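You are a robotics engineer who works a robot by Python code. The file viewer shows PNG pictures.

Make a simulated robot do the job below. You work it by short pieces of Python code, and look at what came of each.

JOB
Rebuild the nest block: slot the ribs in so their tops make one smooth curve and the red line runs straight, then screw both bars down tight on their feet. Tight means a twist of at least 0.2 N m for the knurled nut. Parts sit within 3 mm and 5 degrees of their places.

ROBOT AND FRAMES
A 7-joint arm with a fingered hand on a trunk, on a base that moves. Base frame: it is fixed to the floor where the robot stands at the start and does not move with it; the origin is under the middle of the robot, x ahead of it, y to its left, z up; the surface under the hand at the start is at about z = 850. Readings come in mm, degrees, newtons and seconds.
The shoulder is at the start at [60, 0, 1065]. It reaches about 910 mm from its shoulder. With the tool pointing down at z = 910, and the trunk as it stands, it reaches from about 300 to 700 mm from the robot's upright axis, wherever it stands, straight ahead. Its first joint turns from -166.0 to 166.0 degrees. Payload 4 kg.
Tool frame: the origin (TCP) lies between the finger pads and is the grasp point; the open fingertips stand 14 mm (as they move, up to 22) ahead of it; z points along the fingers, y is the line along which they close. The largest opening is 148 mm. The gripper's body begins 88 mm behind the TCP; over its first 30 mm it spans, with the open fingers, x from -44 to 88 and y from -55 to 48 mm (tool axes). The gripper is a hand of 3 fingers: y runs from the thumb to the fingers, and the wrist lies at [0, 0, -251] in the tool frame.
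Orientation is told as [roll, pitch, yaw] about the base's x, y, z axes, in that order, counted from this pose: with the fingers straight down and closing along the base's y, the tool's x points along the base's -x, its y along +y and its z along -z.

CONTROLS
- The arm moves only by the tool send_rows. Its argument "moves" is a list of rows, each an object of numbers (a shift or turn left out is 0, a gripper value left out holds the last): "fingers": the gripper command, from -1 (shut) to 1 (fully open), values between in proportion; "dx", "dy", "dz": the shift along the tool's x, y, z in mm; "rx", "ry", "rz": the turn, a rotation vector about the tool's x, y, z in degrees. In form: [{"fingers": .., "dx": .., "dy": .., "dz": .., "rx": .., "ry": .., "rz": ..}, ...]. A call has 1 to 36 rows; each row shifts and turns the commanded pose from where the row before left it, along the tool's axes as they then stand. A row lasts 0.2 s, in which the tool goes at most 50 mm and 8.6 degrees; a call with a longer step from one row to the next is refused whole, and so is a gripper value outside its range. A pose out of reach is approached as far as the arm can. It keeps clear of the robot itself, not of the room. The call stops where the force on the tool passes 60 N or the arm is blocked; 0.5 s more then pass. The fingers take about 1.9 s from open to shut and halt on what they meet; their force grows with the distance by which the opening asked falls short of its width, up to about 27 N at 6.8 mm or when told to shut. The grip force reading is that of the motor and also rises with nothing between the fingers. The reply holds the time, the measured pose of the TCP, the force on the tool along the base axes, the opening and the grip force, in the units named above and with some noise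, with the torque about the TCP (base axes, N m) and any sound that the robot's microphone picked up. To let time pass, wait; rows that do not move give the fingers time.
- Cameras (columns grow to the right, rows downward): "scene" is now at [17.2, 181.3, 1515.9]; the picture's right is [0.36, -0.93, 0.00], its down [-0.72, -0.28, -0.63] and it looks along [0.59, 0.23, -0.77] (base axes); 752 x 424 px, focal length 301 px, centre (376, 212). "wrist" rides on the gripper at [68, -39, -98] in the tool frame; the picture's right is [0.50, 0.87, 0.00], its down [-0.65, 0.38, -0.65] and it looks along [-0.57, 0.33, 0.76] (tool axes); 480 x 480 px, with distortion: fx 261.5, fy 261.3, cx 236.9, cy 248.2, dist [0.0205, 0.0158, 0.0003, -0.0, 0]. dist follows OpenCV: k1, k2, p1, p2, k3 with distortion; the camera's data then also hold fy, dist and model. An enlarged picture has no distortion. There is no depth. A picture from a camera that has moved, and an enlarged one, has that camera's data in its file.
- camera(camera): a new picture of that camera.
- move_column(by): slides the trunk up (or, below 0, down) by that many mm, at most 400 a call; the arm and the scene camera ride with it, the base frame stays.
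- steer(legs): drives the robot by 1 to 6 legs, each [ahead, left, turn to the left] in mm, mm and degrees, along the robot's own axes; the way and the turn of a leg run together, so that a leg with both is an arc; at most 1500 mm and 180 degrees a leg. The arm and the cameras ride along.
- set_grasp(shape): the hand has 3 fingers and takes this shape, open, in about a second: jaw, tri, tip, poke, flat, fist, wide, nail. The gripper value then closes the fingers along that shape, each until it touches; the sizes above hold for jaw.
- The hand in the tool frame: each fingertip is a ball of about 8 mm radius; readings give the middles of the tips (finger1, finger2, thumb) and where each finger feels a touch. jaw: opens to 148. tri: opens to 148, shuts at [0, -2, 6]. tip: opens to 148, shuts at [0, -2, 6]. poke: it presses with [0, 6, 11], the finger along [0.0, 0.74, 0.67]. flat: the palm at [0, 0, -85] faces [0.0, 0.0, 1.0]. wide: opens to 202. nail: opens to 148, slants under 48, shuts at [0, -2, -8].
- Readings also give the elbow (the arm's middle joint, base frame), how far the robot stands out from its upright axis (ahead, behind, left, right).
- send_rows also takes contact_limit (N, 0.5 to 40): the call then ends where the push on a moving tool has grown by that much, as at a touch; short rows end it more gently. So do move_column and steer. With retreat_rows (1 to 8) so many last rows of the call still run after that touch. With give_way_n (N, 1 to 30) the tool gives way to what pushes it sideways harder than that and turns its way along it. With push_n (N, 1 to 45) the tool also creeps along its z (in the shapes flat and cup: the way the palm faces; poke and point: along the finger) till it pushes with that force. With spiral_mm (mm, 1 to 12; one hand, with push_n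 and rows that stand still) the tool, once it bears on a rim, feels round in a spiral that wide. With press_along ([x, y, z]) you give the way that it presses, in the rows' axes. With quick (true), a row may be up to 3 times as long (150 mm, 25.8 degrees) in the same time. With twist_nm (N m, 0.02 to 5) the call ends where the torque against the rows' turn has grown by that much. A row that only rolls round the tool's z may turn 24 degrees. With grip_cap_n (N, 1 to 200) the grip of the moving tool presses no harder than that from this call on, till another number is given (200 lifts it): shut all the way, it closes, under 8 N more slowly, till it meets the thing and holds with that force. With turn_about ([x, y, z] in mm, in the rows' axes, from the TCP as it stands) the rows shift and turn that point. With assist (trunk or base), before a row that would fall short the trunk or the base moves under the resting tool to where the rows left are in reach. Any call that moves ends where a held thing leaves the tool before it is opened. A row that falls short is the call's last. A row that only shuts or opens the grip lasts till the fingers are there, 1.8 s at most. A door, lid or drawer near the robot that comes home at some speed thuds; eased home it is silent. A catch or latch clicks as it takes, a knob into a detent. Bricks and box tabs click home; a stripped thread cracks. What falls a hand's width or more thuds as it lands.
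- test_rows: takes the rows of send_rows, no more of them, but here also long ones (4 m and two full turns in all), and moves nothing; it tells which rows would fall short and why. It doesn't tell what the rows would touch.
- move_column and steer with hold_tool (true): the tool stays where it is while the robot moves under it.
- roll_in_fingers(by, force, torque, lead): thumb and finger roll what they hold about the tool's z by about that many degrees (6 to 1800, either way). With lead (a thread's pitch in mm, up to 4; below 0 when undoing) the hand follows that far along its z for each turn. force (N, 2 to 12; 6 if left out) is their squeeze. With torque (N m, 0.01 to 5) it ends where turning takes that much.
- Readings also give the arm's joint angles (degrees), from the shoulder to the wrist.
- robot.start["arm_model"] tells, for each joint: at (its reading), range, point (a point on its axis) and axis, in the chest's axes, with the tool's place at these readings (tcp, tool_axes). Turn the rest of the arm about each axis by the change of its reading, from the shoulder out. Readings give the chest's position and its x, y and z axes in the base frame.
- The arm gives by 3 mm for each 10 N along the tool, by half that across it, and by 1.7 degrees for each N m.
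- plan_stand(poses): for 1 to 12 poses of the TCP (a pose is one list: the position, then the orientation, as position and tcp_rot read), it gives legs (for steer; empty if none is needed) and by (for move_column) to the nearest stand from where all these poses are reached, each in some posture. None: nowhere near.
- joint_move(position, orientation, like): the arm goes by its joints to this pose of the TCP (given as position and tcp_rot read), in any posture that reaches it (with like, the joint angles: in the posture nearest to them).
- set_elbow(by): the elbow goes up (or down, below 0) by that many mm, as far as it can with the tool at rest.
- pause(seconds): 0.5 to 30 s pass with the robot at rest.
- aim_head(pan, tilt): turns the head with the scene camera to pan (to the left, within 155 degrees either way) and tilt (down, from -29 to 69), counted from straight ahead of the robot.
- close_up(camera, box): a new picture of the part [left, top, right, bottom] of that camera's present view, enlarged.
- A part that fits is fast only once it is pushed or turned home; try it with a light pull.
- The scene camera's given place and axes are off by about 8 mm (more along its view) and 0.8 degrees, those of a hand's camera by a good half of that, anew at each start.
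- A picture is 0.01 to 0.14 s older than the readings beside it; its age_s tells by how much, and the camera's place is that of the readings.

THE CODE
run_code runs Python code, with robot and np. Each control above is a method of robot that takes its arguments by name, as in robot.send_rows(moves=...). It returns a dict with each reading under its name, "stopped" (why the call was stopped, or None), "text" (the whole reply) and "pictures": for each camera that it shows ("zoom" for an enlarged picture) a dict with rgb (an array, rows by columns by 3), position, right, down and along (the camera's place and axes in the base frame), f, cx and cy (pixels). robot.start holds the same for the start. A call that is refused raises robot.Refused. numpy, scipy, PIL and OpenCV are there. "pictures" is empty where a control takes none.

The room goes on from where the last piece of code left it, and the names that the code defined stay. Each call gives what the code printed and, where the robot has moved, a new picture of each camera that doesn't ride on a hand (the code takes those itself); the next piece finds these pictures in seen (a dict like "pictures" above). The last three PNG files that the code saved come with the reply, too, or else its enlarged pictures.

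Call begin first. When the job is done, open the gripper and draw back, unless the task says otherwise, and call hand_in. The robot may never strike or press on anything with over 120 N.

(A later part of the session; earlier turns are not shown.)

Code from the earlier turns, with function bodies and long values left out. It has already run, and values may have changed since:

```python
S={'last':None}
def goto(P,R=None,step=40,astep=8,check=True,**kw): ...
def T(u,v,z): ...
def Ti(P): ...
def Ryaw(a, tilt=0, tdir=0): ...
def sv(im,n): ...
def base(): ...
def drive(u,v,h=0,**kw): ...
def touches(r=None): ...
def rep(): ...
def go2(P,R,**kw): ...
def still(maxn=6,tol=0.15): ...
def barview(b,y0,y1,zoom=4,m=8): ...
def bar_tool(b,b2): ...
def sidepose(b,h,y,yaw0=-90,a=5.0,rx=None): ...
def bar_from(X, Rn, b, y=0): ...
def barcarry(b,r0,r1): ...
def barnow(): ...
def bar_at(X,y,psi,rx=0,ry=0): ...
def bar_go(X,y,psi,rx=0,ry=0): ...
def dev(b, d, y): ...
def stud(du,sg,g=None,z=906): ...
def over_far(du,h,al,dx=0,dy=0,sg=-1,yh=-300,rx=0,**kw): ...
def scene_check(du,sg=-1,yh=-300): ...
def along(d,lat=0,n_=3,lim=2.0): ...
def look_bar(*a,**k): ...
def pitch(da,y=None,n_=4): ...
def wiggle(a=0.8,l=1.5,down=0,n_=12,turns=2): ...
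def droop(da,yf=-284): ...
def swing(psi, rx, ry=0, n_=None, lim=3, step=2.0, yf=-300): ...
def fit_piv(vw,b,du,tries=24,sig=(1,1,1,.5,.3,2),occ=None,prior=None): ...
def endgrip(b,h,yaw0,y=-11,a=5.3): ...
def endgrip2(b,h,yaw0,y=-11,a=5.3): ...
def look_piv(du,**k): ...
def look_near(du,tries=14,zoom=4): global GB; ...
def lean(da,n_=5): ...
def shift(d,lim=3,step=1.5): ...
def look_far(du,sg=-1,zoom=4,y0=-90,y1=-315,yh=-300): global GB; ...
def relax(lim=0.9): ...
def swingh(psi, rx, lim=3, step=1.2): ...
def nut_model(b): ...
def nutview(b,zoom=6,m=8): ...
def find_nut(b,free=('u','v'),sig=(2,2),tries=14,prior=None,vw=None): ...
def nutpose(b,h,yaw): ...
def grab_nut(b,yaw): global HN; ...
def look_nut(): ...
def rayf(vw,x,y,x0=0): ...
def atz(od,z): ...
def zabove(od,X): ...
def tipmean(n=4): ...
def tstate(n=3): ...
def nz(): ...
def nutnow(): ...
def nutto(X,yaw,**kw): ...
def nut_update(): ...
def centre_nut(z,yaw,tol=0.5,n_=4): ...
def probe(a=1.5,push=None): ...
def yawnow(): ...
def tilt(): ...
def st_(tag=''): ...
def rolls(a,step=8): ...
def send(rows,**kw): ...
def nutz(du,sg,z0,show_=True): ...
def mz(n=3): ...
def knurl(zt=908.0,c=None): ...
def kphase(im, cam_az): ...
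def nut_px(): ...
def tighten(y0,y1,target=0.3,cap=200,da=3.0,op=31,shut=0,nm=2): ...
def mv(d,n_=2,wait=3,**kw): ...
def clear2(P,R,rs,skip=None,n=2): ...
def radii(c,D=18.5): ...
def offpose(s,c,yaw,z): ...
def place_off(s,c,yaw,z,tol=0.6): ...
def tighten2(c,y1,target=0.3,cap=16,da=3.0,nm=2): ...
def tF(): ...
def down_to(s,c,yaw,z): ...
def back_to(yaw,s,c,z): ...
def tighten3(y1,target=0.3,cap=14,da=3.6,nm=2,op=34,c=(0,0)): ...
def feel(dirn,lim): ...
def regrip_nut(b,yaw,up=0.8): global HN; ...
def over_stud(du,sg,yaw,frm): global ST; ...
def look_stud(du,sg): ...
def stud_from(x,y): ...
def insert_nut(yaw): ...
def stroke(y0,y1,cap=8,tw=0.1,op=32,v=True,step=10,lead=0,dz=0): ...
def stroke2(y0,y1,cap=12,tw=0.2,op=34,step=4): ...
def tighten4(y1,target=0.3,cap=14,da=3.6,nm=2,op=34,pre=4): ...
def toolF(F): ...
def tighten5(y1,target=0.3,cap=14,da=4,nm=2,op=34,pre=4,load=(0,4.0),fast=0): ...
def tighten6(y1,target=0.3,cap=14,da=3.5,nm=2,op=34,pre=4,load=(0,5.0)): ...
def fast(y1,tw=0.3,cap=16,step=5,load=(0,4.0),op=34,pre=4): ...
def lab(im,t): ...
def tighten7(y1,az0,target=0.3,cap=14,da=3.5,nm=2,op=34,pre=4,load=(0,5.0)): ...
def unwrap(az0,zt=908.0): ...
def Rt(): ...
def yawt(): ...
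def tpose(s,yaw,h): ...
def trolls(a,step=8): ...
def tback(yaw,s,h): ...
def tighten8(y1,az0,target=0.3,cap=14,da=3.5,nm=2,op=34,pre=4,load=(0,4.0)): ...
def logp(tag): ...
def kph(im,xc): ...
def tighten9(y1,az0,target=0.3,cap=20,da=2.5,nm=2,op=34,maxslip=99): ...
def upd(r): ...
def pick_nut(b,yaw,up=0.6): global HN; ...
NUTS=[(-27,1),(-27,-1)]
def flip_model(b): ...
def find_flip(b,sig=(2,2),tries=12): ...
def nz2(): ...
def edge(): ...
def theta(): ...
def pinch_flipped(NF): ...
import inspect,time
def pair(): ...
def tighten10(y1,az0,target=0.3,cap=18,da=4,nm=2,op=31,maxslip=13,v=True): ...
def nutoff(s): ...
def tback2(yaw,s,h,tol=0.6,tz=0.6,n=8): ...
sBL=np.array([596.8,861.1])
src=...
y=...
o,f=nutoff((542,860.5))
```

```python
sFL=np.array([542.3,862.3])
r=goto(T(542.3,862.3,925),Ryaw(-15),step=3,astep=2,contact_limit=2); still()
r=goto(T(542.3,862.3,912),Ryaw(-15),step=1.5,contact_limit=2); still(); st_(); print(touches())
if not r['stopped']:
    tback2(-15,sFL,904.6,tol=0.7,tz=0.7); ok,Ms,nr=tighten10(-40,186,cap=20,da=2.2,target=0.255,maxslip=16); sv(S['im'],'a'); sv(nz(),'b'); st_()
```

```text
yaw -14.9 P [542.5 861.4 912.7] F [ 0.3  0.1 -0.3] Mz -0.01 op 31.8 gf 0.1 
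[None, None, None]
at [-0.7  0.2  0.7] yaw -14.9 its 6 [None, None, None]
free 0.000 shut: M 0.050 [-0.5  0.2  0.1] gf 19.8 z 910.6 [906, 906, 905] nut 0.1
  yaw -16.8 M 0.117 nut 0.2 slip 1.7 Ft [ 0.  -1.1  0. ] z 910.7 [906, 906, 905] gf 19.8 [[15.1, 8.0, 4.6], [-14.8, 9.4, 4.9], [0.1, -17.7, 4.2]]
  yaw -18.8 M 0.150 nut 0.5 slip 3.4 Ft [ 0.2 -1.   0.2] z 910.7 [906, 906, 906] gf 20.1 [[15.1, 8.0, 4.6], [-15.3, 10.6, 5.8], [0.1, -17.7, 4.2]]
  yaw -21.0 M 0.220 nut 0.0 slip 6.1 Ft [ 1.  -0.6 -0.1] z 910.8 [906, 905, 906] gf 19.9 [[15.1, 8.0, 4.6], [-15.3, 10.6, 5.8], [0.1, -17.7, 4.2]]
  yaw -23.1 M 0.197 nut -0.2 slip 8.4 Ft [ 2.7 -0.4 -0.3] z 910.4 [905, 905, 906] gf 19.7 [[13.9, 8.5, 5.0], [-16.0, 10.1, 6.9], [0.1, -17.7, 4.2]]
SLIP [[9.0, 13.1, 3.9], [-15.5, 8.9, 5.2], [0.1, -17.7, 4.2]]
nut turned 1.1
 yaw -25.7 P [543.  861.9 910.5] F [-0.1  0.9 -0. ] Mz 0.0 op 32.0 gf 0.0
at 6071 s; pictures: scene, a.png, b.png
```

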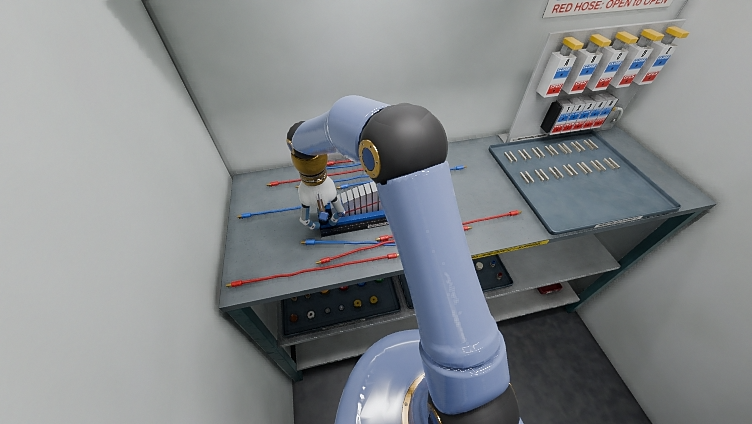

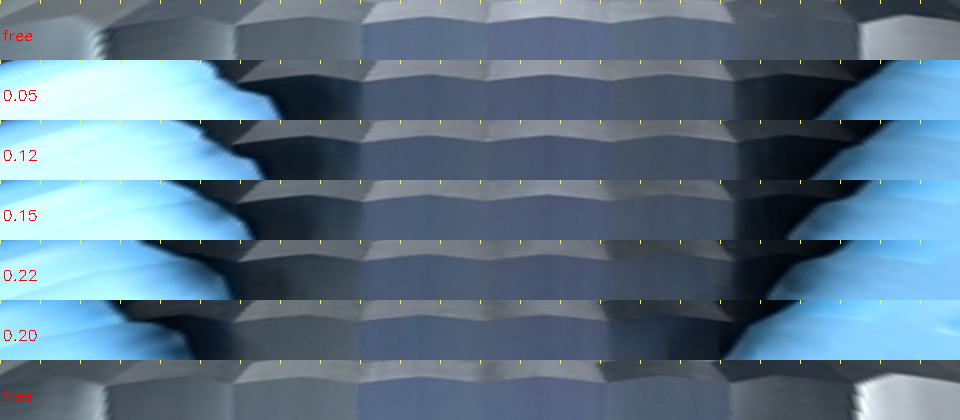

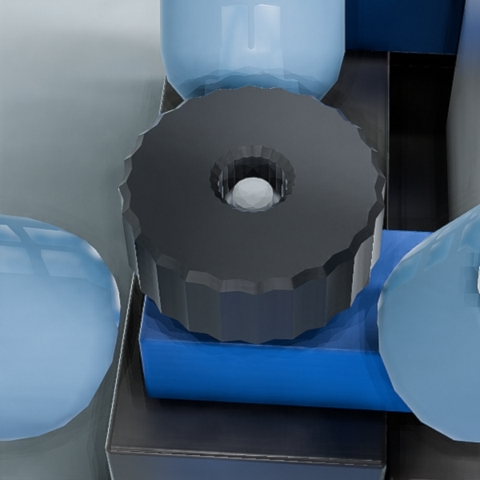

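```python
tback2(-10,sFL+[-0.2,-0.2],904.8,tol=0.6,tz=0.7); ok,Ms,nr=tighten10(-40,186,cap=20,da=2.0,target=0.245,maxslip=16); sv(S['im'],'a'); sv(nz(),'b'); st_()
```

```text
at [-0.1 -1.6 -1. ] yaw -10.2 its 7 [None, None, None]
free 0.005 shut: M 0.000 [-2.2  0.   0. ] gf 14.1 z 909.2 [904, 905, 904] nut 0.1
  yaw -11.8 M 0.030 nut -0.2 slip 2.0 Ft [-1.6  0.7  0. ] z 909.3 [904, 904, 904] gf 19.7 [[15.2, 8.0, 5.1], [-16.0, 9.4, 5.3], [0.7, -17.2, 4.7]]
  yaw -13.7 M 0.107 nut -0.3 slip 4.0 Ft [-0.5  2.7  0. ] z 909.2 [905, 904, 904] gf 20.0 [[15.4, 7.7, 5.4], [-16.0, 9.4, 5.3], [0.7, -17.2, 4.7]]
  yaw -15.6 M 0.167 nut -0.1 slip 5.7 Ft [-1.8  2.3  0.1] z 909.2 [903, 905, 904] gf 20.3 [[15.3, 8.1, 5.1], [-16.0, 9.4, 5.3], [0.7, -17.2, 4.7]]
  yaw -17.5 M 0.243 nut 0.9 slip 6.6 Ft [ 0.1 -0.1  0.3] z 909.3 [904, 904, 904] gf 19.7 [[15.0, 7.9, 5.3], [-16.0, 9.4, 5.3], [0.7, -17.2, 4.7]]
  yaw -19.4 M 0.303 nut 2.1 slip 7.3 Ft [-2.6  2.4  0.2] z 909.4 [904, 904, 904] gf 19.7 [[15.0, 7.9, 5.3], [-16.0, 9.4, 5.3], [0.7, -17.2, 4.7]]
hold M 0.295 [[534.1, 871.0, 904.8], [556.0, 864.1, 904.4], [535.7, 851.6, 904.8]]
nut turned 3.8
 yaw -20.0 P [542.5 861.6 908.9] F [ 0.7  0.1 -0.3] Mz -0.04 op 30.3 gf 0.0
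at 6104 s; pictures: scene, a.png, b.png
```

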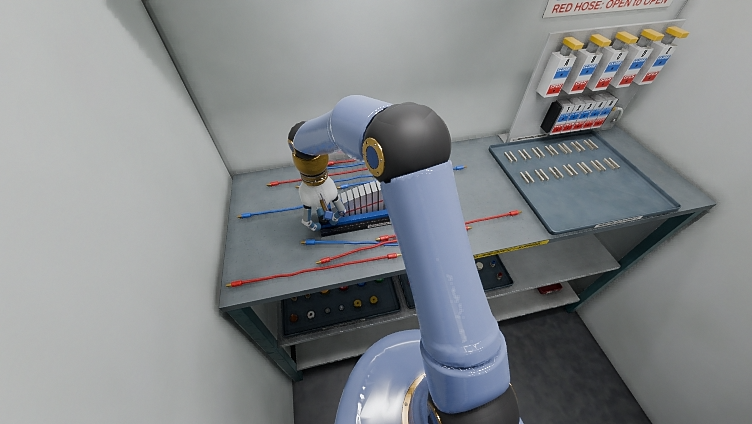

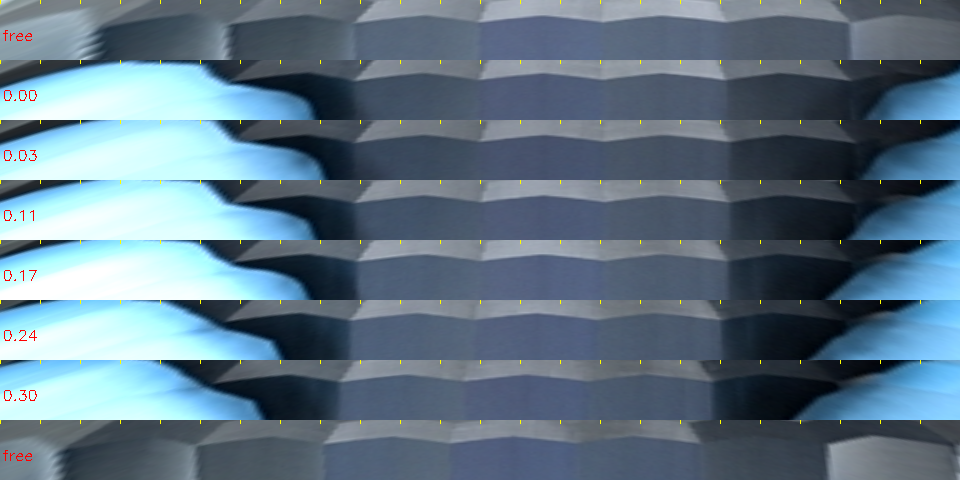

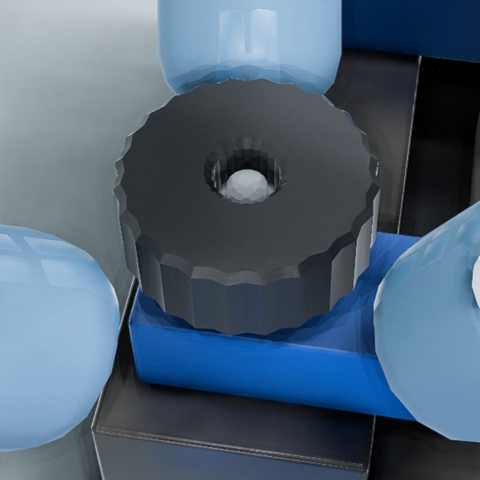

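```python
tback2(-13.5,sFL+[-0.2,-0.2],904.3,tol=0.7,tz=0.7); ok,Ms,nr=tighten10(-40,186,cap=20,da=2.5,target=0.33,maxslip=14); sv(S['im'],'a'); sv(nz(),'b'); st_()
```

```text
at [-0.4 -0.4 -2.2] yaw -13.1 its 7 [None, None, None]
free -0.005 shut: M 0.005 [-1.1 -0.9 -0.2] gf 14.0 z 910.1 [905, 904, 905] nut 0.1
  yaw -15.8 M 0.057 nut 0.1 slip 2.6 Ft [-0.1 -0.3 -0.1] z 909.1 [904, 902, 904] gf 19.9 [[15.7, 8.8, 5.3], [-16.1, 10.3, 6.0], [0.1, -17.1, 4.9]]
  yaw -17.9 M 0.147 nut -0.0 slip 4.8 Ft [ 0.  -1.  -0.1] z 909.1 [904, 904, 904] gf 20.1 [[15.7, 8.8, 5.3], [-16.1, 10.3, 6.0], [0.1, -17.1, 4.9]]
  yaw -20.6 M 0.227 nut 0.9 slip 6.6 Ft [1.  1.4 0. ] z 909.1 [904, 904, 903] gf 19.5 [[15.4, 7.6, 5.1], [-16.1, 10.3, 6.0], [0.1, -17.1, 4.9]]
  yaw -22.7 M 0.317 nut 2.7 slip 6.9 Ft [ 1.   2.3 -0.2] z 909.0 [903, 903, 903] gf 20.0 [[15.0, 9.3, 4.8], [-15.9, 10.4, 5.7], [0.1, -15.9, 5.1]]
  yaw -25.1 M 0.350 nut 5.0 slip 7.0 Ft [1.2 2.3 0. ] z 908.9 [903, 903, 904] gf 20.2 [[15.2, 9.2, 4.8], [-15.9, 10.4, 5.7], [0.1, -15.9, 5.1]]
hold M 0.325 [[536.7, 872.5, 904.7], [556.0, 862.2, 903.4], [536.9, 850.9, 904.1]]
nut turned 6.6
 yaw -25.6 P [542.8 860.5 909.6] F [-0.2  0.8 -0.4] Mz -0.02 op 32.1 gf 0.1
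at 6133 s; pictures: scene, a.png, b.png
```

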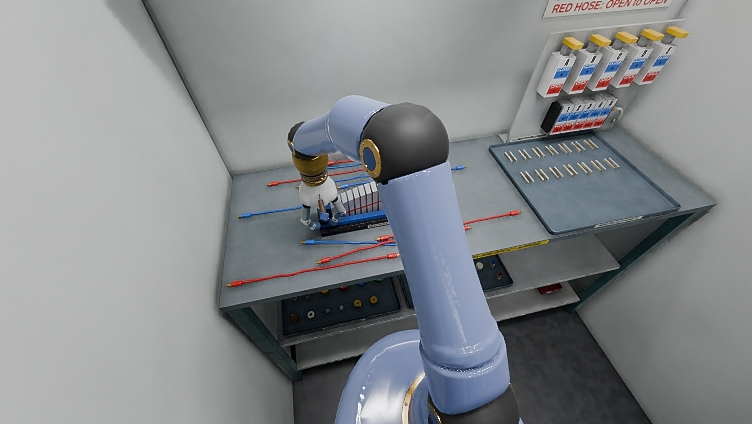

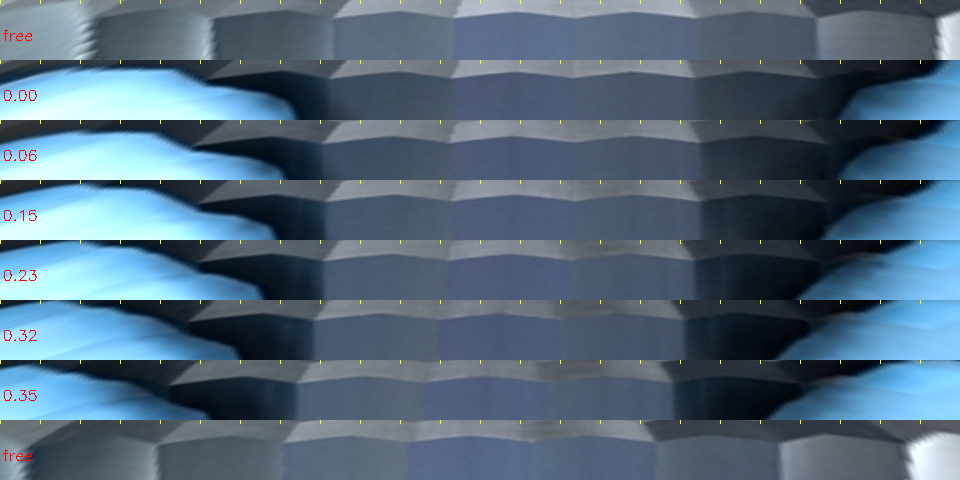

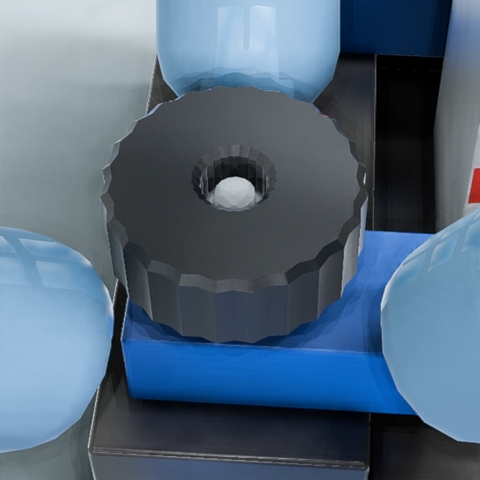

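```python
r=goto(T(542.3,862.0,932),Ryaw(-22),step=3,astep=1,contact_limit=3); st_()
go2(T(545,900,940),Ryaw(-24),vmax=10); go2(T(595,900,940),Ryaw(-88),vmax=10,amax=6); go2(T(596.8,861.2,932),Ryaw(-88),vmax=8); still()
r=goto(T(596.8,861.2,925),Ryaw(-80),step=3,astep=2,contact_limit=2); still()
r=goto(T(596.8,861.2,912),Ryaw(-80),step=1.5,contact_limit=2); still(); st_(); print(touches())
if not r['stopped']:
    tback2(-77,sBL,904.0,tol=0.7,tz=0.7); ok,Ms,nr=tighten10(-111,116,cap=20,da=2.5,target=0.32,maxslip=13); sv(S['im'],'a'); sv(nz(),'b'); st_()
```

```text
yaw -22.3 P [542.4 861.9 932.7] F [0.8 0.7 0.8] Mz 0.01 op 32.1 gf 0.1 
 yaw -80.2 P [595.7 859.7 913.7] F [-0.3 -0.3 -0.2] Mz -0.02 op 32.1 gf 0.1 
[None, None, None]
at [ 0.  -0.4  0.6] yaw -76.8 its 1 [None, None, None]
free 0.010 shut: M -0.010 [0.4 0.5 0.1] gf 19.8 z 908.7 [902, 902, 904] nut -0.0
  yaw -79.0 M 0.057 nut -0.0 slip 2.2 Ft [-0.5 -0.6  0.1] z 908.8 [903, 903, 903] gf 20.0 [[16.4, 8.5, 6.3], [-15.3, 8.9, 5.5], [0.1, -15.6, 5.5]]
  yaw -81.5 M 0.107 nut -0.0 slip 4.7 Ft [-1.5  1.4 -0.1] z 908.8 [903, 902, 904] gf 20.0 [[16.0, 8.9, 6.1], [-15.4, 10.4, 5.5], [0.1, -15.6, 5.5]]
  yaw -83.8 M 0.253 nut 0.0 slip 7.0 Ft [-2.8 -1.1 -0.4] z 908.8 [903, 903, 904] gf 19.7 [[16.1, 8.7, 6.5], [-15.4, 10.4, 5.5], [0.1, -15.6, 5.5]]
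  yaw -86.1 M 0.317 nut 0.1 slip 9.2 Ft [-0.6 -1.1 -0. ] z 908.9 [903, 903, 904] gf 19.8 [[16.1, 8.7, 6.5], [-14.5, 9.2, 5.9], [0.1, -15.6, 5.5]]
SLIP [[17.2, 10.5, 6.1], [-14.7, -3.4, 4.2], [0.8, -13.5, 4.3]]
nut turned -0.0
 yaw -89.0 P [594.1 861.6 909.5] F [-1.8 -0.6  0.5] Mz 0.01 op 31.3 gf 0.0
at 6168 s; pictures: scene, a.png, b.png
```

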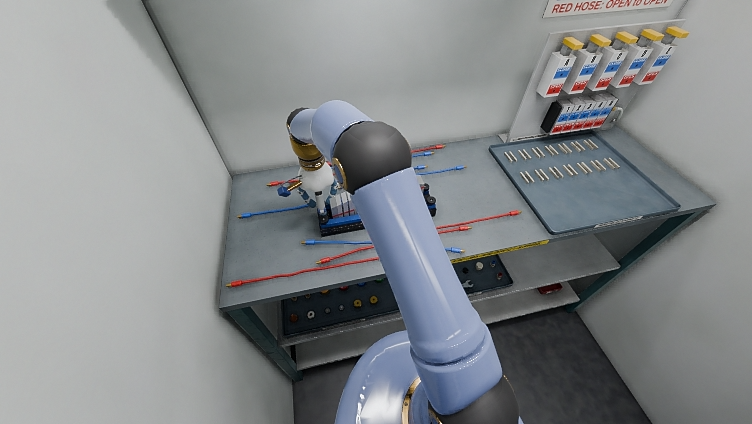

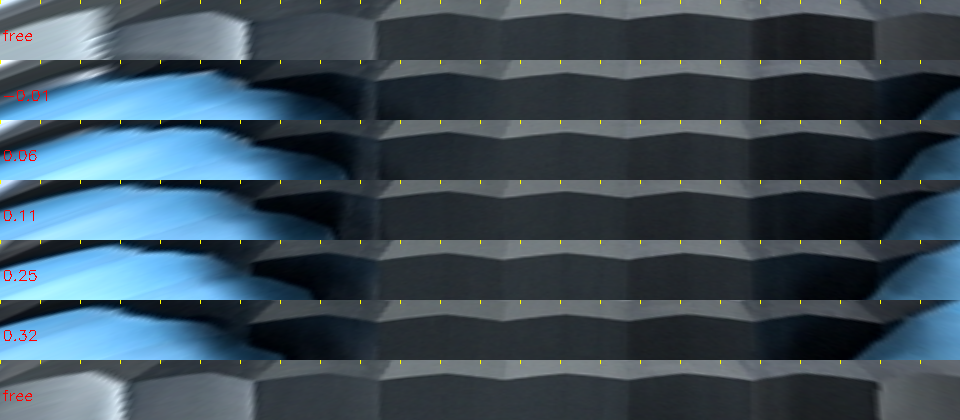

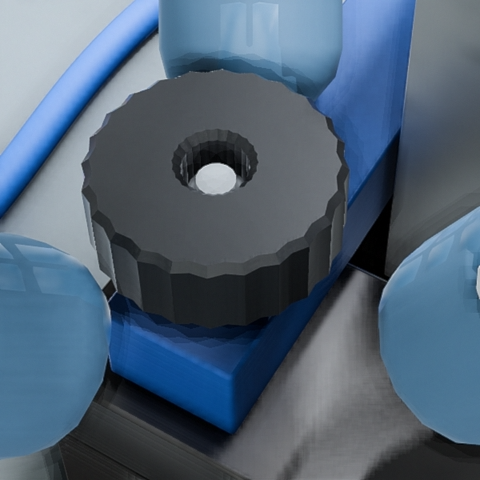

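```python
shift([2.3,-0.3,0.8],lim=3)
tback2(-77,sBL,904.2,tol=0.7,tz=0.7); ok,Ms,nr=tighten10(-111,116,cap=20,da=2.2,target=0.262,maxslip=9); sv(S['im'],'a'); sv(nz(),'b'); st_()
```

```text
at [-1.1 -0.6 -0.2] yaw -76.8 its 7 [None, None, None]
free 0.005 shut: M 0.020 [ 0.3 -0.5  0.1] gf 14.4 z 910.4 [905, 905, 905] nut -0.1
  yaw -78.6 M 0.043 nut -0.1 slip 2.0 Ft [-0.7 -1.  -0. ] z 910.4 [904, 906, 905] gf 14.0 [[16.5, 8.9, 6.4], [-15.6, 7.8, 4.7], [0.1, -17.0, 5.5]]
  yaw -81.0 M 0.110 nut -0.2 slip 4.5 Ft [-0.9 -1.3  0.1] z 910.4 [906, 905, 905] gf 19.6 [[16.6, 8.8, 4.7], [-14.0, 8.7, 5.6], [-0.2, -16.8, 5.6]]
  yaw -82.8 M 0.150 nut -0.1 slip 6.2 Ft [-0.7 -1.7  0. ] z 910.5 [906, 906, 906] gf 19.9 [[16.8, 8.1, 4.8], [-14.0, 8.7, 5.6], [-0.2, -16.8, 5.6]]
  yaw -85.0 M 0.270 nut -0.0 slip 8.3 Ft [-0.8 -1.6  0.2] z 910.6 [905, 907, 906] gf 19.8 [[16.8, 8.1, 4.8], [-15.6, 9.6, 4.5], [-0.2, -16.8, 5.6]]
SLIP [[17.2, 10.4, 6.3], [-14.1, -3.0, 2.7], [-1.1, -14.5, 4.3]]
nut turned -0.1
 yaw -87.8 P [592.2 860.5 908.9] F [-0.8 -0.4  0.2] Mz 0.03 op 31.6 gf 0.0
at 6198 s; pictures: scene, a.png, b.png
```

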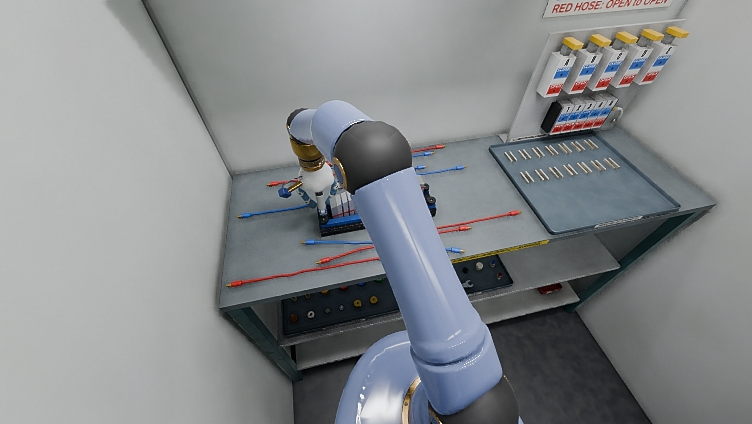

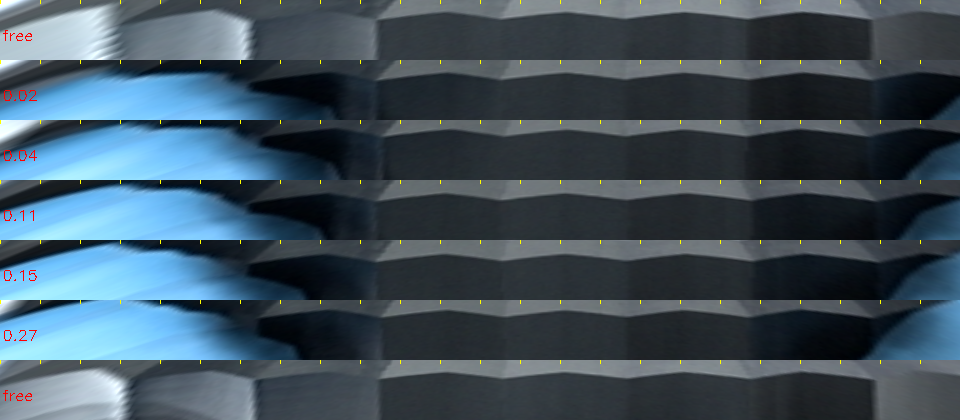

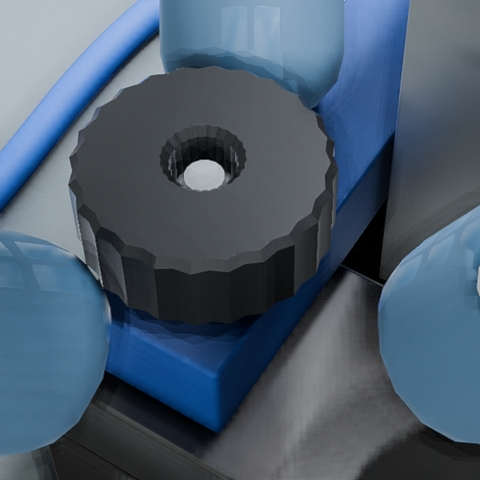

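```python
shift([3.5,0.5,1.0],lim=3); still()
r=goto(T(596.8,861.3,932),Ryaw(-90),step=3,astep=1,contact_limit=3); st_()
go2(T(590,905,945),Ryaw(-90),vmax=10); go2(T(540,905,1040),Ryaw(-50),vmax=20,amax=6); go2(T(520,800,1045),Ryaw(0),vmax=25,amax=7)
drive(10,500); print(base()); st_(); print(S['last']['joint angles'],S['last']['elbow'])
for y in (20,27,35,43,51): print(y,clear2(T(*stud(27,-1)[:2],910.5),Ryaw(y),(22.5,22.5,22.5),skip=(27,-1),n=3))
print(stud(27,-1),stud(-27,-1))
```

```text
yaw -90.1 P [596.3 859.5 932. ] F [-0.2 -0.1  0.8] Mz 0.0 op 31.6 gf 0.0 
(array([  9.87, 495.  ]), -2.0)
 yaw -0.4 P [ 532.6  593.4 1046.6] F [ 0.1  0.2 -1.1] Mz 0.0 op 31.6 gf 0.1 
[-2.1, 21.1, 15.8, 88.8, -5.8, 70.8, -72.8] [88.3, 547.2, 1371.3]
20 [(1.0, 'nut-27,-1', 2), (3.2, 'endR', 0), (4.4, 'bar27', 12)]
27 [(-0.0, 'nut-27,-1', 2), (3.2, 'bar27', 12), (9.4, 'endR', 0)]
35 [(-0.0, 'nut-27,-1', 2), (2.4, 'bar27', 12), (10.6, 'endR', 12)]
43 [(1.4, 'nut-27,-1', 2), (2.2, 'bar27', 12), (7.3, 'endR', 12)]
51 [(2.2, 'bar27', 12), (3.8, 'endR', 12), (3.9, 'nut-27,-1', 2)]
[599.66 563.27 906.  ] [545.66 562.56 906.  ]
at 6214 s; pictures: scene
```

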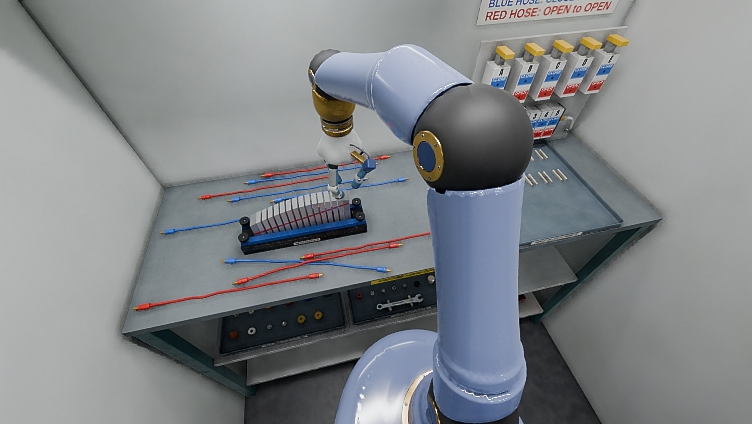

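```python
go2(T(598,520,1030),Ryaw(35),vmax=20,amax=6); go2(T(599,525,942),Ryaw(35),vmax=15); go2(T(599.8,562.3,933),Ryaw(35),vmax=8)
o,f=nutoff((599.7,563)); print(f['u'],f['v'],f['n']); sv(S['ov'],'a'); st_(); print(S['last']['joint angles'])
```

```text
598.3157932684585 561.351822207721 61
 yaw 34.6 P [597.7 561.9 932.6] F [ 0.2 -0.   0.1] Mz 0.0 op 31.6 gf 0.1 
[3.3, 38.6, 19.0, 82.7, -13.3, 61.0, -108.4]
at 6223 s; pictures: scene, a.png
```

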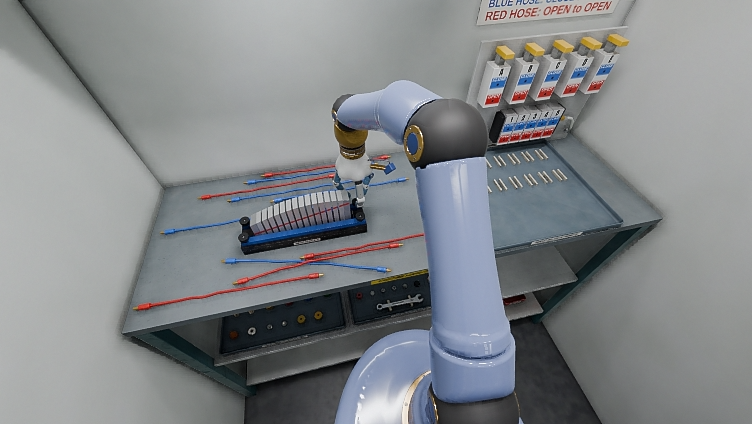

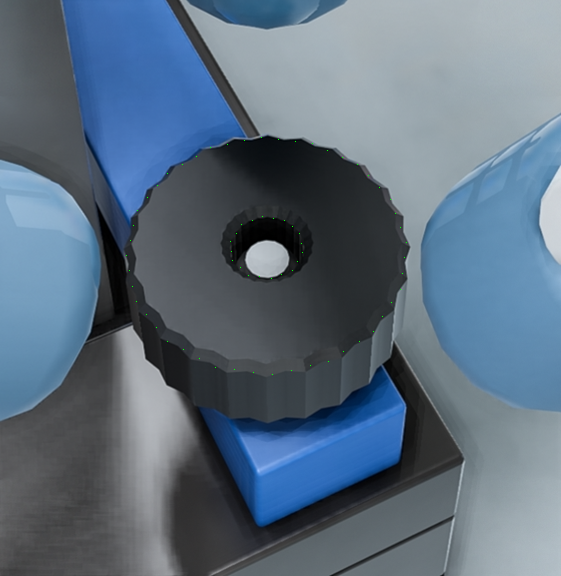

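```python
def cen(f,yaw): return (Ti(T(f['u'],f['v'],0)-Ryaw(yaw)@np.array([0.2,-0.7,0])))[:2]
sBR=cen(f,35); print(sBR)
r=goto(T(*sBR,925),Ryaw(46),step=3,astep=2,contact_limit=2); still()
r=goto(T(*sBR,912),Ryaw(46),step=1.5,contact_limit=2); still(); st_(); print(touches())
if not r['stopped']:
    o,f=nutoff(sBR); print(f['u'],f['v'],f['n']); sBR=cen(f,38); print(sBR)
    tback2(49,sBR,904.7,tol=0.7,tz=0.7); ok,Ms,nr=tighten10(20,245,cap=18,da=3.6,target=0.3,maxslip=13); sv(S['im'],'a'); sv(nz(),'b'); st_()
```

```text
[598.08 562.04]
 yaw 45.9 P [597.1 564.2 913.1] F [-0.3  0.1  0.1] Mz 0.01 op 31.6 gf 0.1 
[None, None, None]
598.1428372804463 561.7326830878392 63
[597.87 562.41]
at [-0.1  0.4 -0.3] yaw 48.9 its 6 [None, None, None]
free 0.005 shut: M 0.025 [-1.5  2.  -0.1] gf 18.1 z 909.8 [906, 905, 905] nut -0.5
  yaw 45.4 M 0.030 nut -0.0 slip 3.5 Ft [-2.3  2.8  0.2] z 910.0 [905, 905, 904] gf 18.1 [[14.9, 8.9, 4.8], [-15.2, 9.2, 5.2], [-0.3, -16.9, 5.3]]
  yaw 41.9 M 0.037 nut -0.1 slip 7.1 Ft [-2.5  2.9 -0.2] z 909.7 [905, 904, 905] gf 18.0 [[14.9, 8.0, 4.9], [-15.2, 9.2, 5.2], [0.0, -16.2, 5.7]]
  yaw 38.6 M 0.093 nut -0.1 slip 10.4 Ft [-1.6  1.6 -0. ] z 909.8 [905, 905, 905] gf 17.7 [[14.3, 10.0, 4.6], [-14.2, 10.5, 4.8], [0.0, -16.2, 5.7]]
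  yaw 34.9 M 0.120 nut -0.5 slip 14.5 Ft [-0.9  1.3  0. ] z 910.0 [905, 906, 905] gf 17.5 [[14.5, 9.0, 5.1], [-14.2, 10.5, 4.8], [0.8, -17.1, 4.5]]
hold M 0.125 [[587.2, 562.1, 905.1], [604.6, 573.5, 905.0], [606.6, 550.5, 905.3]]
nut turned 0.9
 yaw 34.6 P [599.3 562.2 910.2] F [-0.1  0.2 -0.3] Mz 0.0 op 32.2 gf 0.0
at 6255 s; pictures: scene, a.png, b.png
```

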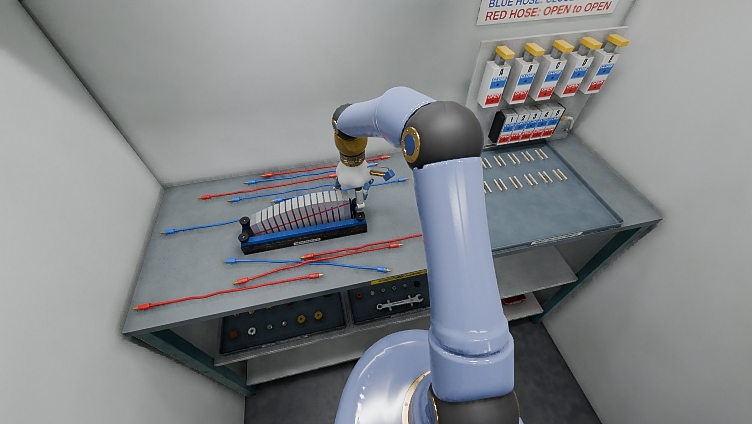

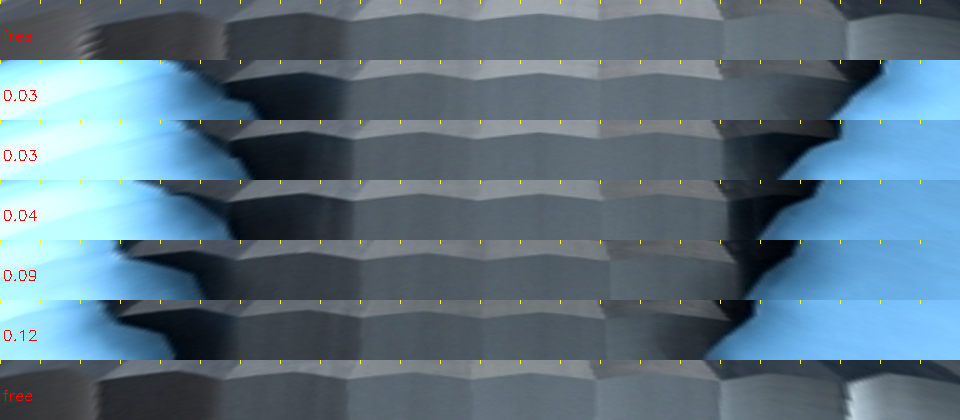

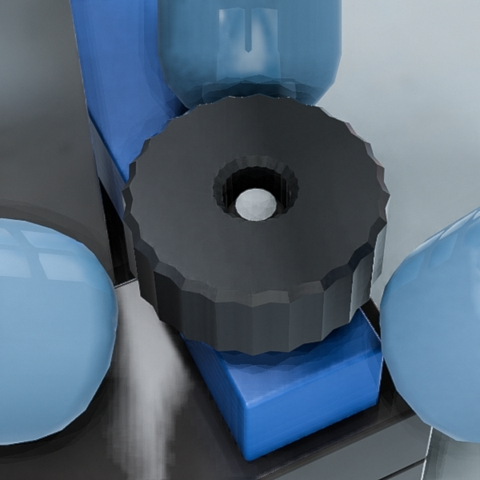

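```python
tback2(41,sBR,904.7,tol=0.7,tz=0.7); ok,Ms,nr=tighten10(19,245,cap=19,da=2.7,target=0.3,maxslip=14); sv(S['im'],'a'); sv(nz(),'b'); st_()
```

```text
at [ 0.1 -0.6  0.5] yaw 41.1 its 2 [None, None, None]
free -0.010 shut: M -0.065 [-0.4  0.1  0.1] gf 18.5 z 910.2 [905, 905, 905] nut 0.2
  yaw 38.5 M -0.013 nut -0.3 slip 2.8 Ft [-0.3 -0.2  0.1] z 910.3 [905, 905, 906] gf 13.3 [[14.9, 8.9, 4.6], [-14.8, 9.2, 5.7], [0.2, -18.1, 5.3]]
  yaw 35.8 M 0.050 nut -0.7 slip 5.9 Ft [-0.7 -1.9 -0.1] z 910.2 [905, 905, 906] gf 18.8 [[14.9, 8.9, 4.6], [-13.1, 10.3, 5.0], [0.2, -18.1, 5.3]]
  yaw 33.3 M 0.143 nut 0.4 slip 7.3 Ft [-1.4 -2.2 -0.2] z 909.5 [904, 905, 905] gf 19.1 [[14.9, 8.9, 4.6], [-13.1, 10.3, 5.0], [-0.6, -17.5, 4.1]]
  yaw 30.4 M 0.187 nut 1.9 slip 8.7 Ft [-1.2 -2.5 -0.1] z 909.7 [905, 905, 904] gf 19.1 [[14.9, 8.9, 4.6], [-14.5, 7.7, 4.7], [0.1, -18.3, 5.7]]
  yaw 27.8 M 0.203 nut 3.8 slip 9.4 Ft [-2.6 -2.1 -0.4] z 909.6 [905, 904, 906] gf 19.3 [[14.2, 10.0, 4.9], [-14.5, 7.7, 4.7], [0.1, -18.3, 5.7]]
  yaw 25.3 M 0.203 nut 5.8 slip 9.9 Ft [-2.  -1.6 -0.3] z 909.6 [905, 904, 905] gf 18.8 [[14.2, 10.0, 4.9], [-14.5, 7.7, 4.7], [0.1, -18.3, 5.7]]
  yaw 22.6 M 0.193 nut 7.8 slip 10.6 Ft [-2.2 -1.9 -0.2] z 909.6 [905, 905, 904] gf 19.1 [[14.0, 9.2, 4.5], [-14.5, 7.7, 4.7], [0.1, -18.3, 5.7]]
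  yaw 19.8 M 0.207 nut 10.1 slip 11.1 Ft [-1.9 -1.8  0. ] z 909.6 [904, 904, 904] gf 19.1 [[14.0, 9.1, 5.5], [-14.5, 7.7, 4.7], [0.1, -18.3, 5.7]]
hold M 0.160 [[587.6, 565.5, 904.6], [607.6, 571.6, 904.6], [603.7, 550.4, 903.5]]
nut turned 12.3
 yaw 19.5 P [599.  562.9 911.3] F [ 0.7 -0.4 -0.4] Mz 0.0 op 30.4 gf 0.1
at 6284 s; pictures: scene, a.png, b.png
```

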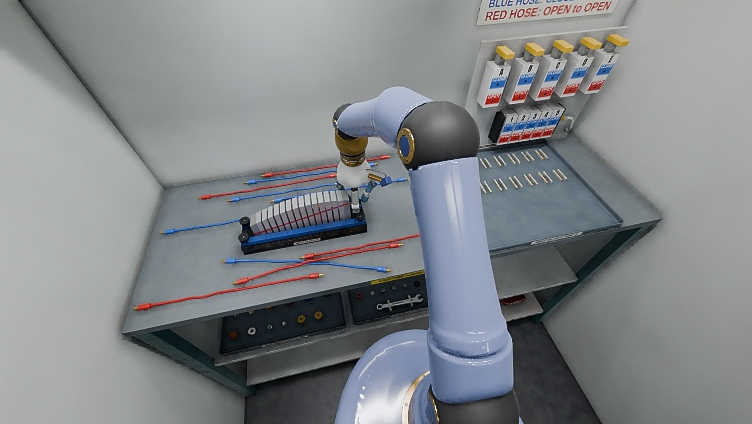

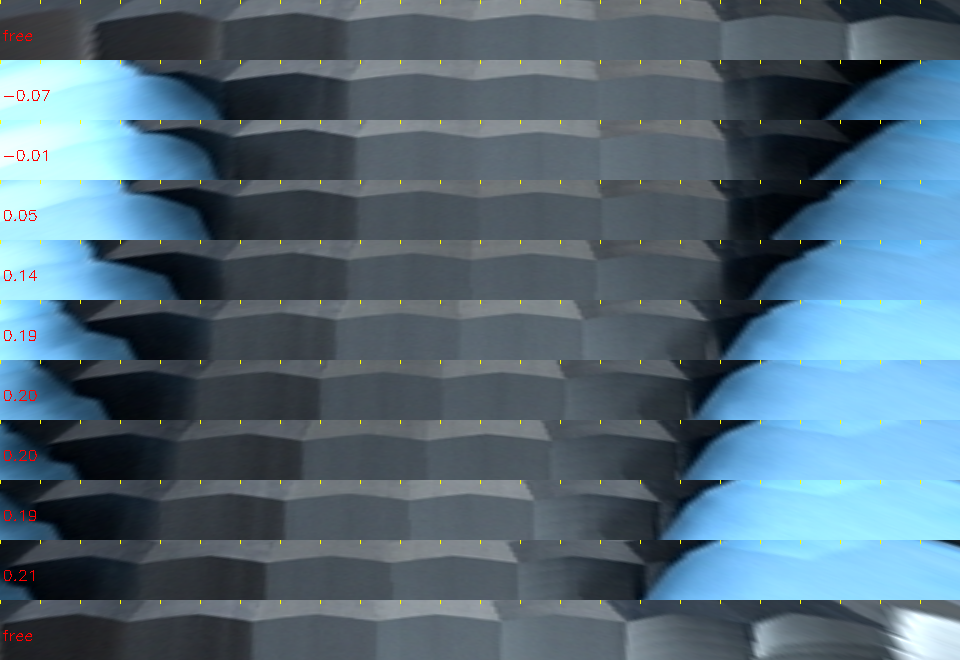

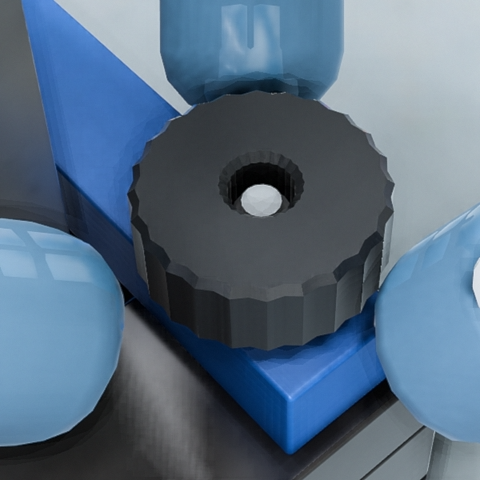

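```python
print(clear2(T(*stud(27,-1)[:2],910.5),Ryaw(54),(22.5,22.5,22.5),skip=(27,-1),n=3))
tback2(53.5,sBR,904.6,tol=0.7,tz=0.7); ok,Ms,nr=tighten10(20,245,cap=20,da=2.7,target=0.32,maxslip=12); sv(S['im'],'a'); sv(nz(),'b'); st_()
```

```text
[(2.2, 'bar27', 12), (2.3, 'b2', 10), (2.5, 'endR', 12)]
at [-0.3  0.5  0.5] yaw 53.6 its 2 [None, None, None]
free 0.010 shut: M 0.010 [ 0.8 -0.2 -0. ] gf 13.5 z 910.1 [904, 904, 904] nut 0.1
  yaw 51.3 M 0.037 nut -0.3 slip 2.6 Ft [-1.7  0.7 -0. ] z 909.9 [903, 905, 905] gf 20.0 [[15.2, 8.7, 6.2], [-14.4, 9.2, 4.7], [-0.1, -17.9, 4.9]]
  yaw 48.6 M 0.120 nut -0.3 slip 5.3 Ft [-1.6 -2.2  0.2] z 909.9 [903, 904, 904] gf 19.9 [[14.7, 8.6, 5.6], [-14.4, 9.2, 4.7], [-0.3, -18.3, 6.0]]
  yaw 45.8 M 0.173 nut 1.0 slip 6.8 Ft [-1.9 -2.6  0. ] z 910.0 [904, 905, 903] gf 19.4 [[15.2, 7.2, 6.1], [-14.4, 9.2, 4.7], [-0.3, -18.3, 6.0]]
  yaw 43.4 M 0.237 nut 2.6 slip 7.6 Ft [ 0.2 -0.8  0. ] z 910.0 [904, 905, 904] gf 19.4 [[14.7, 7.7, 6.0], [-14.4, 9.2, 4.7], [-0.3, -18.3, 6.0]]
  yaw 40.6 M 0.230 nut 4.6 slip 8.4 Ft [ 0.1 -0.5  0. ] z 910.0 [904, 905, 904] gf 19.8 [[15.1, 7.5, 6.2], [-14.4, 9.2, 4.7], [-0.3, -18.3, 6.0]]
  yaw 38.1 M 0.277 nut 6.9 slip 8.6 Ft [ 0.4 -0.7 -0.1] z 910.0 [904, 905, 904] gf 20.2 [[15.7, 9.2, 7.1], [-13.7, 7.7, 4.4], [-0.3, -18.3, 6.0]]
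  yaw 35.4 M 0.277 nut 10.3 slip 7.9 Ft [-1.1 -2.3  0.1] z 910.0 [904, 905, 905] gf 20.2 [[15.7, 9.2, 7.1], [-15.2, 7.9, 5.8], [-0.3, -18.3, 6.0]]
  yaw 32.6 M 0.247 nut 14.0 slip 7.0 Ft [-1.9 -1.8 -0.1] z 910.0 [904, 905, 904] gf 20.0 [[15.7, 9.2, 7.1], [-15.2, 7.9, 5.8], [-0.3, -18.3, 6.0]]
  yaw 29.9 M 0.233 nut 16.6 slip 7.1 Ft [ 0.5 -0.5  0.2] z 910.0 [904, 905, 904] gf 19.9 [[14.9, 9.4, 6.0], [-15.2, 7.9, 5.8], [-0.3, -18.3, 6.0]]
  yaw 27.2 M 0.217 nut 18.7 slip 7.7 Ft [-1.4 -1.8 -0. ] z 910.0 [904, 905, 905] gf 19.7 [[14.0, 7.7, 5.7], [-15.5, 8.0, 5.1], [0.4, -17.8, 5.1]]
  yaw 24.6 M 0.227 nut 21.6 slip 7.4 Ft [-0.5  2.4 -0.3] z 910.2 [904, 905, 905] gf 20.0 [[15.0, 9.0, 5.2], [-15.5, 8.0, 5.1], [0.4, -17.8, 5.1]]
  yaw 22.0 M 0.247 nut 23.9 slip 7.7 Ft [-1.   2.7  0.6] z 910.3 [904, 905, 906] gf 20.1 [[15.0, 9.0, 5.2], [-14.5, 8.1, 6.6], [0.4, -17.8, 5.1]]
  yaw 19.0 M 0.257 nut 26.1 slip 8.5 Ft [-1.9 -1.5  0.2] z 910.2 [903, 905, 904] gf 20.2 [[14.5, 7.9, 5.5], [-14.8, 7.5, 4.7], [-0.5, -18.2, 6.5]]
hold M 0.207 [[586.7, 568.3, 904.0], [607.1, 572.3, 904.1], [602.2, 551.0, 904.2]]
nut turned 28.0
 yaw 18.7 P [597.8 563.5 911.7] F [ 0.7 -0.  -0.3] Mz 0.01 op 31.7 gf 0.0
at 6324 s; pictures: scene, a.png, b.png
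```

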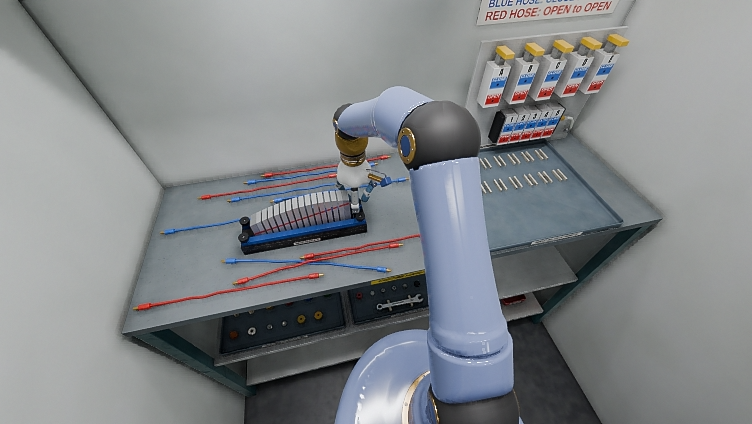

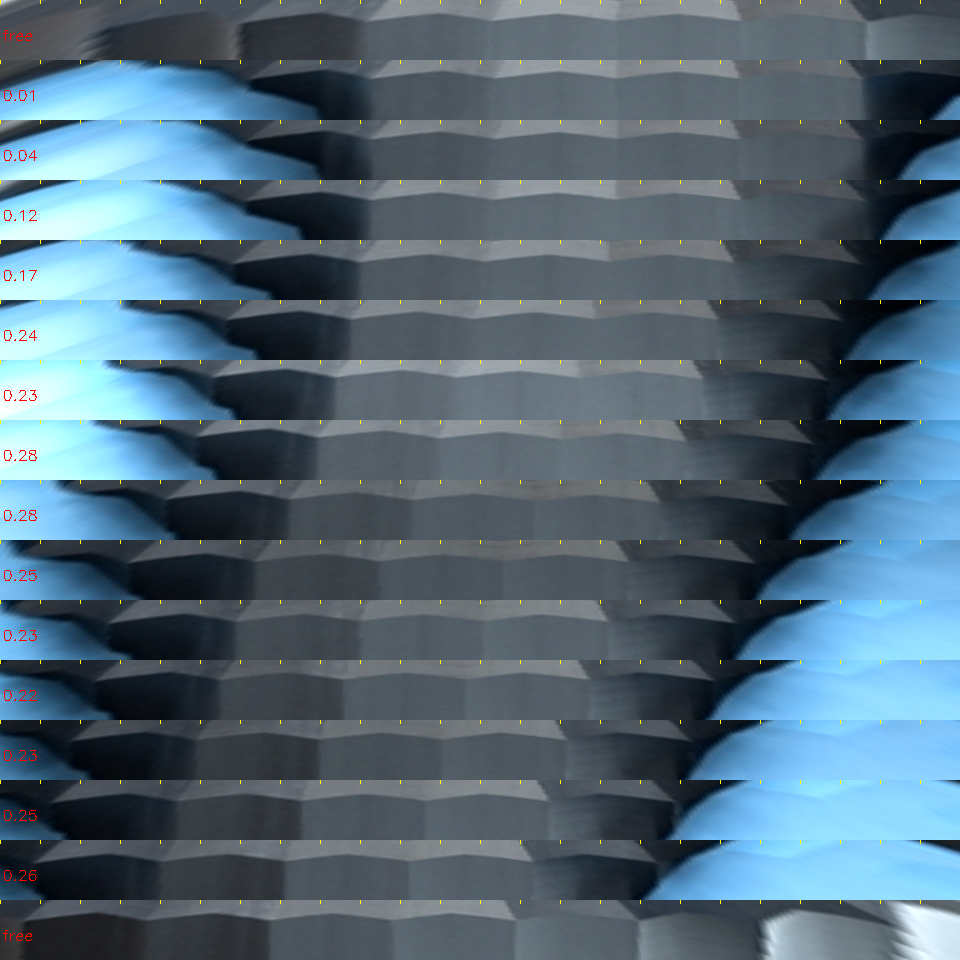

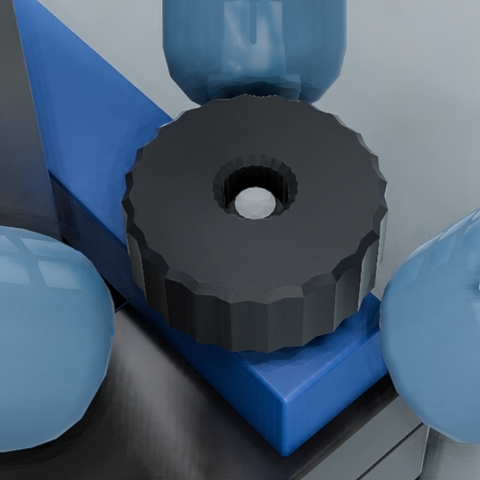

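```python
tback2(54,sBR,904.6,tol=0.7,tz=0.7); ok,Ms,nr=tighten10(20,245,cap=20,da=2.7,target=0.33,maxslip=12); sv(S['im'],'a'); sv(nz(),'b'); st_()
```

```text
at [ 0.3 -0.2 -0.7] yaw 54.3 its 3 [None, None, None]
free -0.015 shut: M -0.015 [ 1.2 -0.4 -0.2] gf 14.0 z 908.6 [902, 904, 902] nut -0.4
  yaw 51.5 M 0.047 nut -0.1 slip 2.9 Ft [ 0.5 -1.   0.2] z 908.5 [902, 904, 902] gf 19.9 [[14.8, 7.9, 6.0], [-14.9, 9.0, 4.8], [-0.2, -16.8, 5.6]]
  yaw 48.9 M 0.127 nut -0.1 slip 5.5 Ft [-1.3 -2.2  0.1] z 909.8 [904, 905, 904] gf 19.6 [[14.8, 7.9, 6.0], [-15.4, 9.9, 5.0], [0.2, -18.1, 5.7]]
  yaw 46.5 M 0.217 nut 0.9 slip 6.9 Ft [-0.7 -2.1 -0.2] z 909.8 [904, 905, 903] gf 20.3 [[14.8, 7.9, 6.0], [-15.2, 8.7, 5.2], [-0.1, -17.0, 6.0]]
  yaw 43.7 M 0.270 nut 3.1 slip 7.5 Ft [-0.   0.3  0. ] z 909.9 [904, 905, 903] gf 20.0 [[14.8, 7.9, 6.0], [-15.2, 8.7, 5.2], [0.2, -17.3, 5.8]]
  yaw 41.4 M 0.277 nut 5.3 slip 7.6 Ft [-0.9  1.7  0. ] z 909.9 [904, 905, 904] gf 20.0 [[15.7, 9.3, 6.5], [-16.4, 8.9, 4.6], [0.2, -17.3, 5.8]]
  yaw 38.7 M 0.283 nut 7.5 slip 8.1 Ft [ 0.2 -0.   0. ] z 909.9 [904, 905, 904] gf 20.3 [[15.7, 9.3, 6.5], [-16.0, 8.9, 5.3], [0.2, -17.3, 5.8]]
  yaw 35.6 M 0.290 nut 11.3 slip 7.4 Ft [ 0.4 -0.2 -0.1] z 910.0 [904, 904, 904] gf 19.6 [[14.5, 9.4, 5.8], [-16.7, 8.1, 4.7], [-0.4, -18.1, 6.1]]
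  yaw 33.1 M 0.293 nut 14.0 slip 7.2 Ft [ 1.4  0.3 -0.1] z 910.0 [904, 904, 904] gf 20.3 [[14.5, 9.4, 5.8], [-16.7, 8.1, 4.7], [-0.3, -16.8, 6.1]]
  yaw 30.4 M 0.290 nut 16.9 slip 7.0 Ft [0.8 0.6 0.2] z 910.0 [903, 905, 904] gf 19.8 [[14.5, 9.4, 5.8], [-16.7, 8.1, 4.7], [-0.3, -16.8, 6.1]]
  yaw 27.8 M 0.280 nut 19.5 slip 7.0 Ft [ 1.  -0.6  0. ] z 910.0 [905, 905, 904] gf 20.1 [[14.5, 9.4, 5.8], [-15.7, 9.1, 5.0], [-0.3, -16.8, 6.1]]
  yaw 25.0 M 0.297 nut 21.8 slip 7.5 Ft [ 0.8  0.1 -0.2] z 910.0 [904, 905, 904] gf 20.4 [[14.5, 9.4, 5.8], [-15.7, 8.5, 4.7], [-0.3, -16.8, 6.1]]
  yaw 22.5 M 0.277 nut 24.2 slip 7.6 Ft [1.  0.4 0.2] z 910.0 [904, 904, 903] gf 20.1 [[14.5, 9.4, 5.8], [-15.6, 9.0, 5.5], [-0.3, -16.8, 6.1]]
  yaw 19.4 M 0.293 nut 26.9 slip 8.0 Ft [ 1.1 -0.5 -0.1] z 910.0 [904, 905, 904] gf 20.0 [[14.5, 9.4, 5.8], [-15.6, 9.0, 5.5], [-0.3, -16.8, 6.1]]
hold M 0.253 [[586.6, 564.1, 903.6], [607.4, 570.8, 904.0], [601.8, 549.8, 903.6]]
nut turned 28.8
 yaw 19.0 P [599.3 562.2 910. ] F [-0.3 -0.2 -0.7] Mz 0.01 op 31.5 gf 0.0
at 6366 s; pictures: scene, a.png, b.png
```

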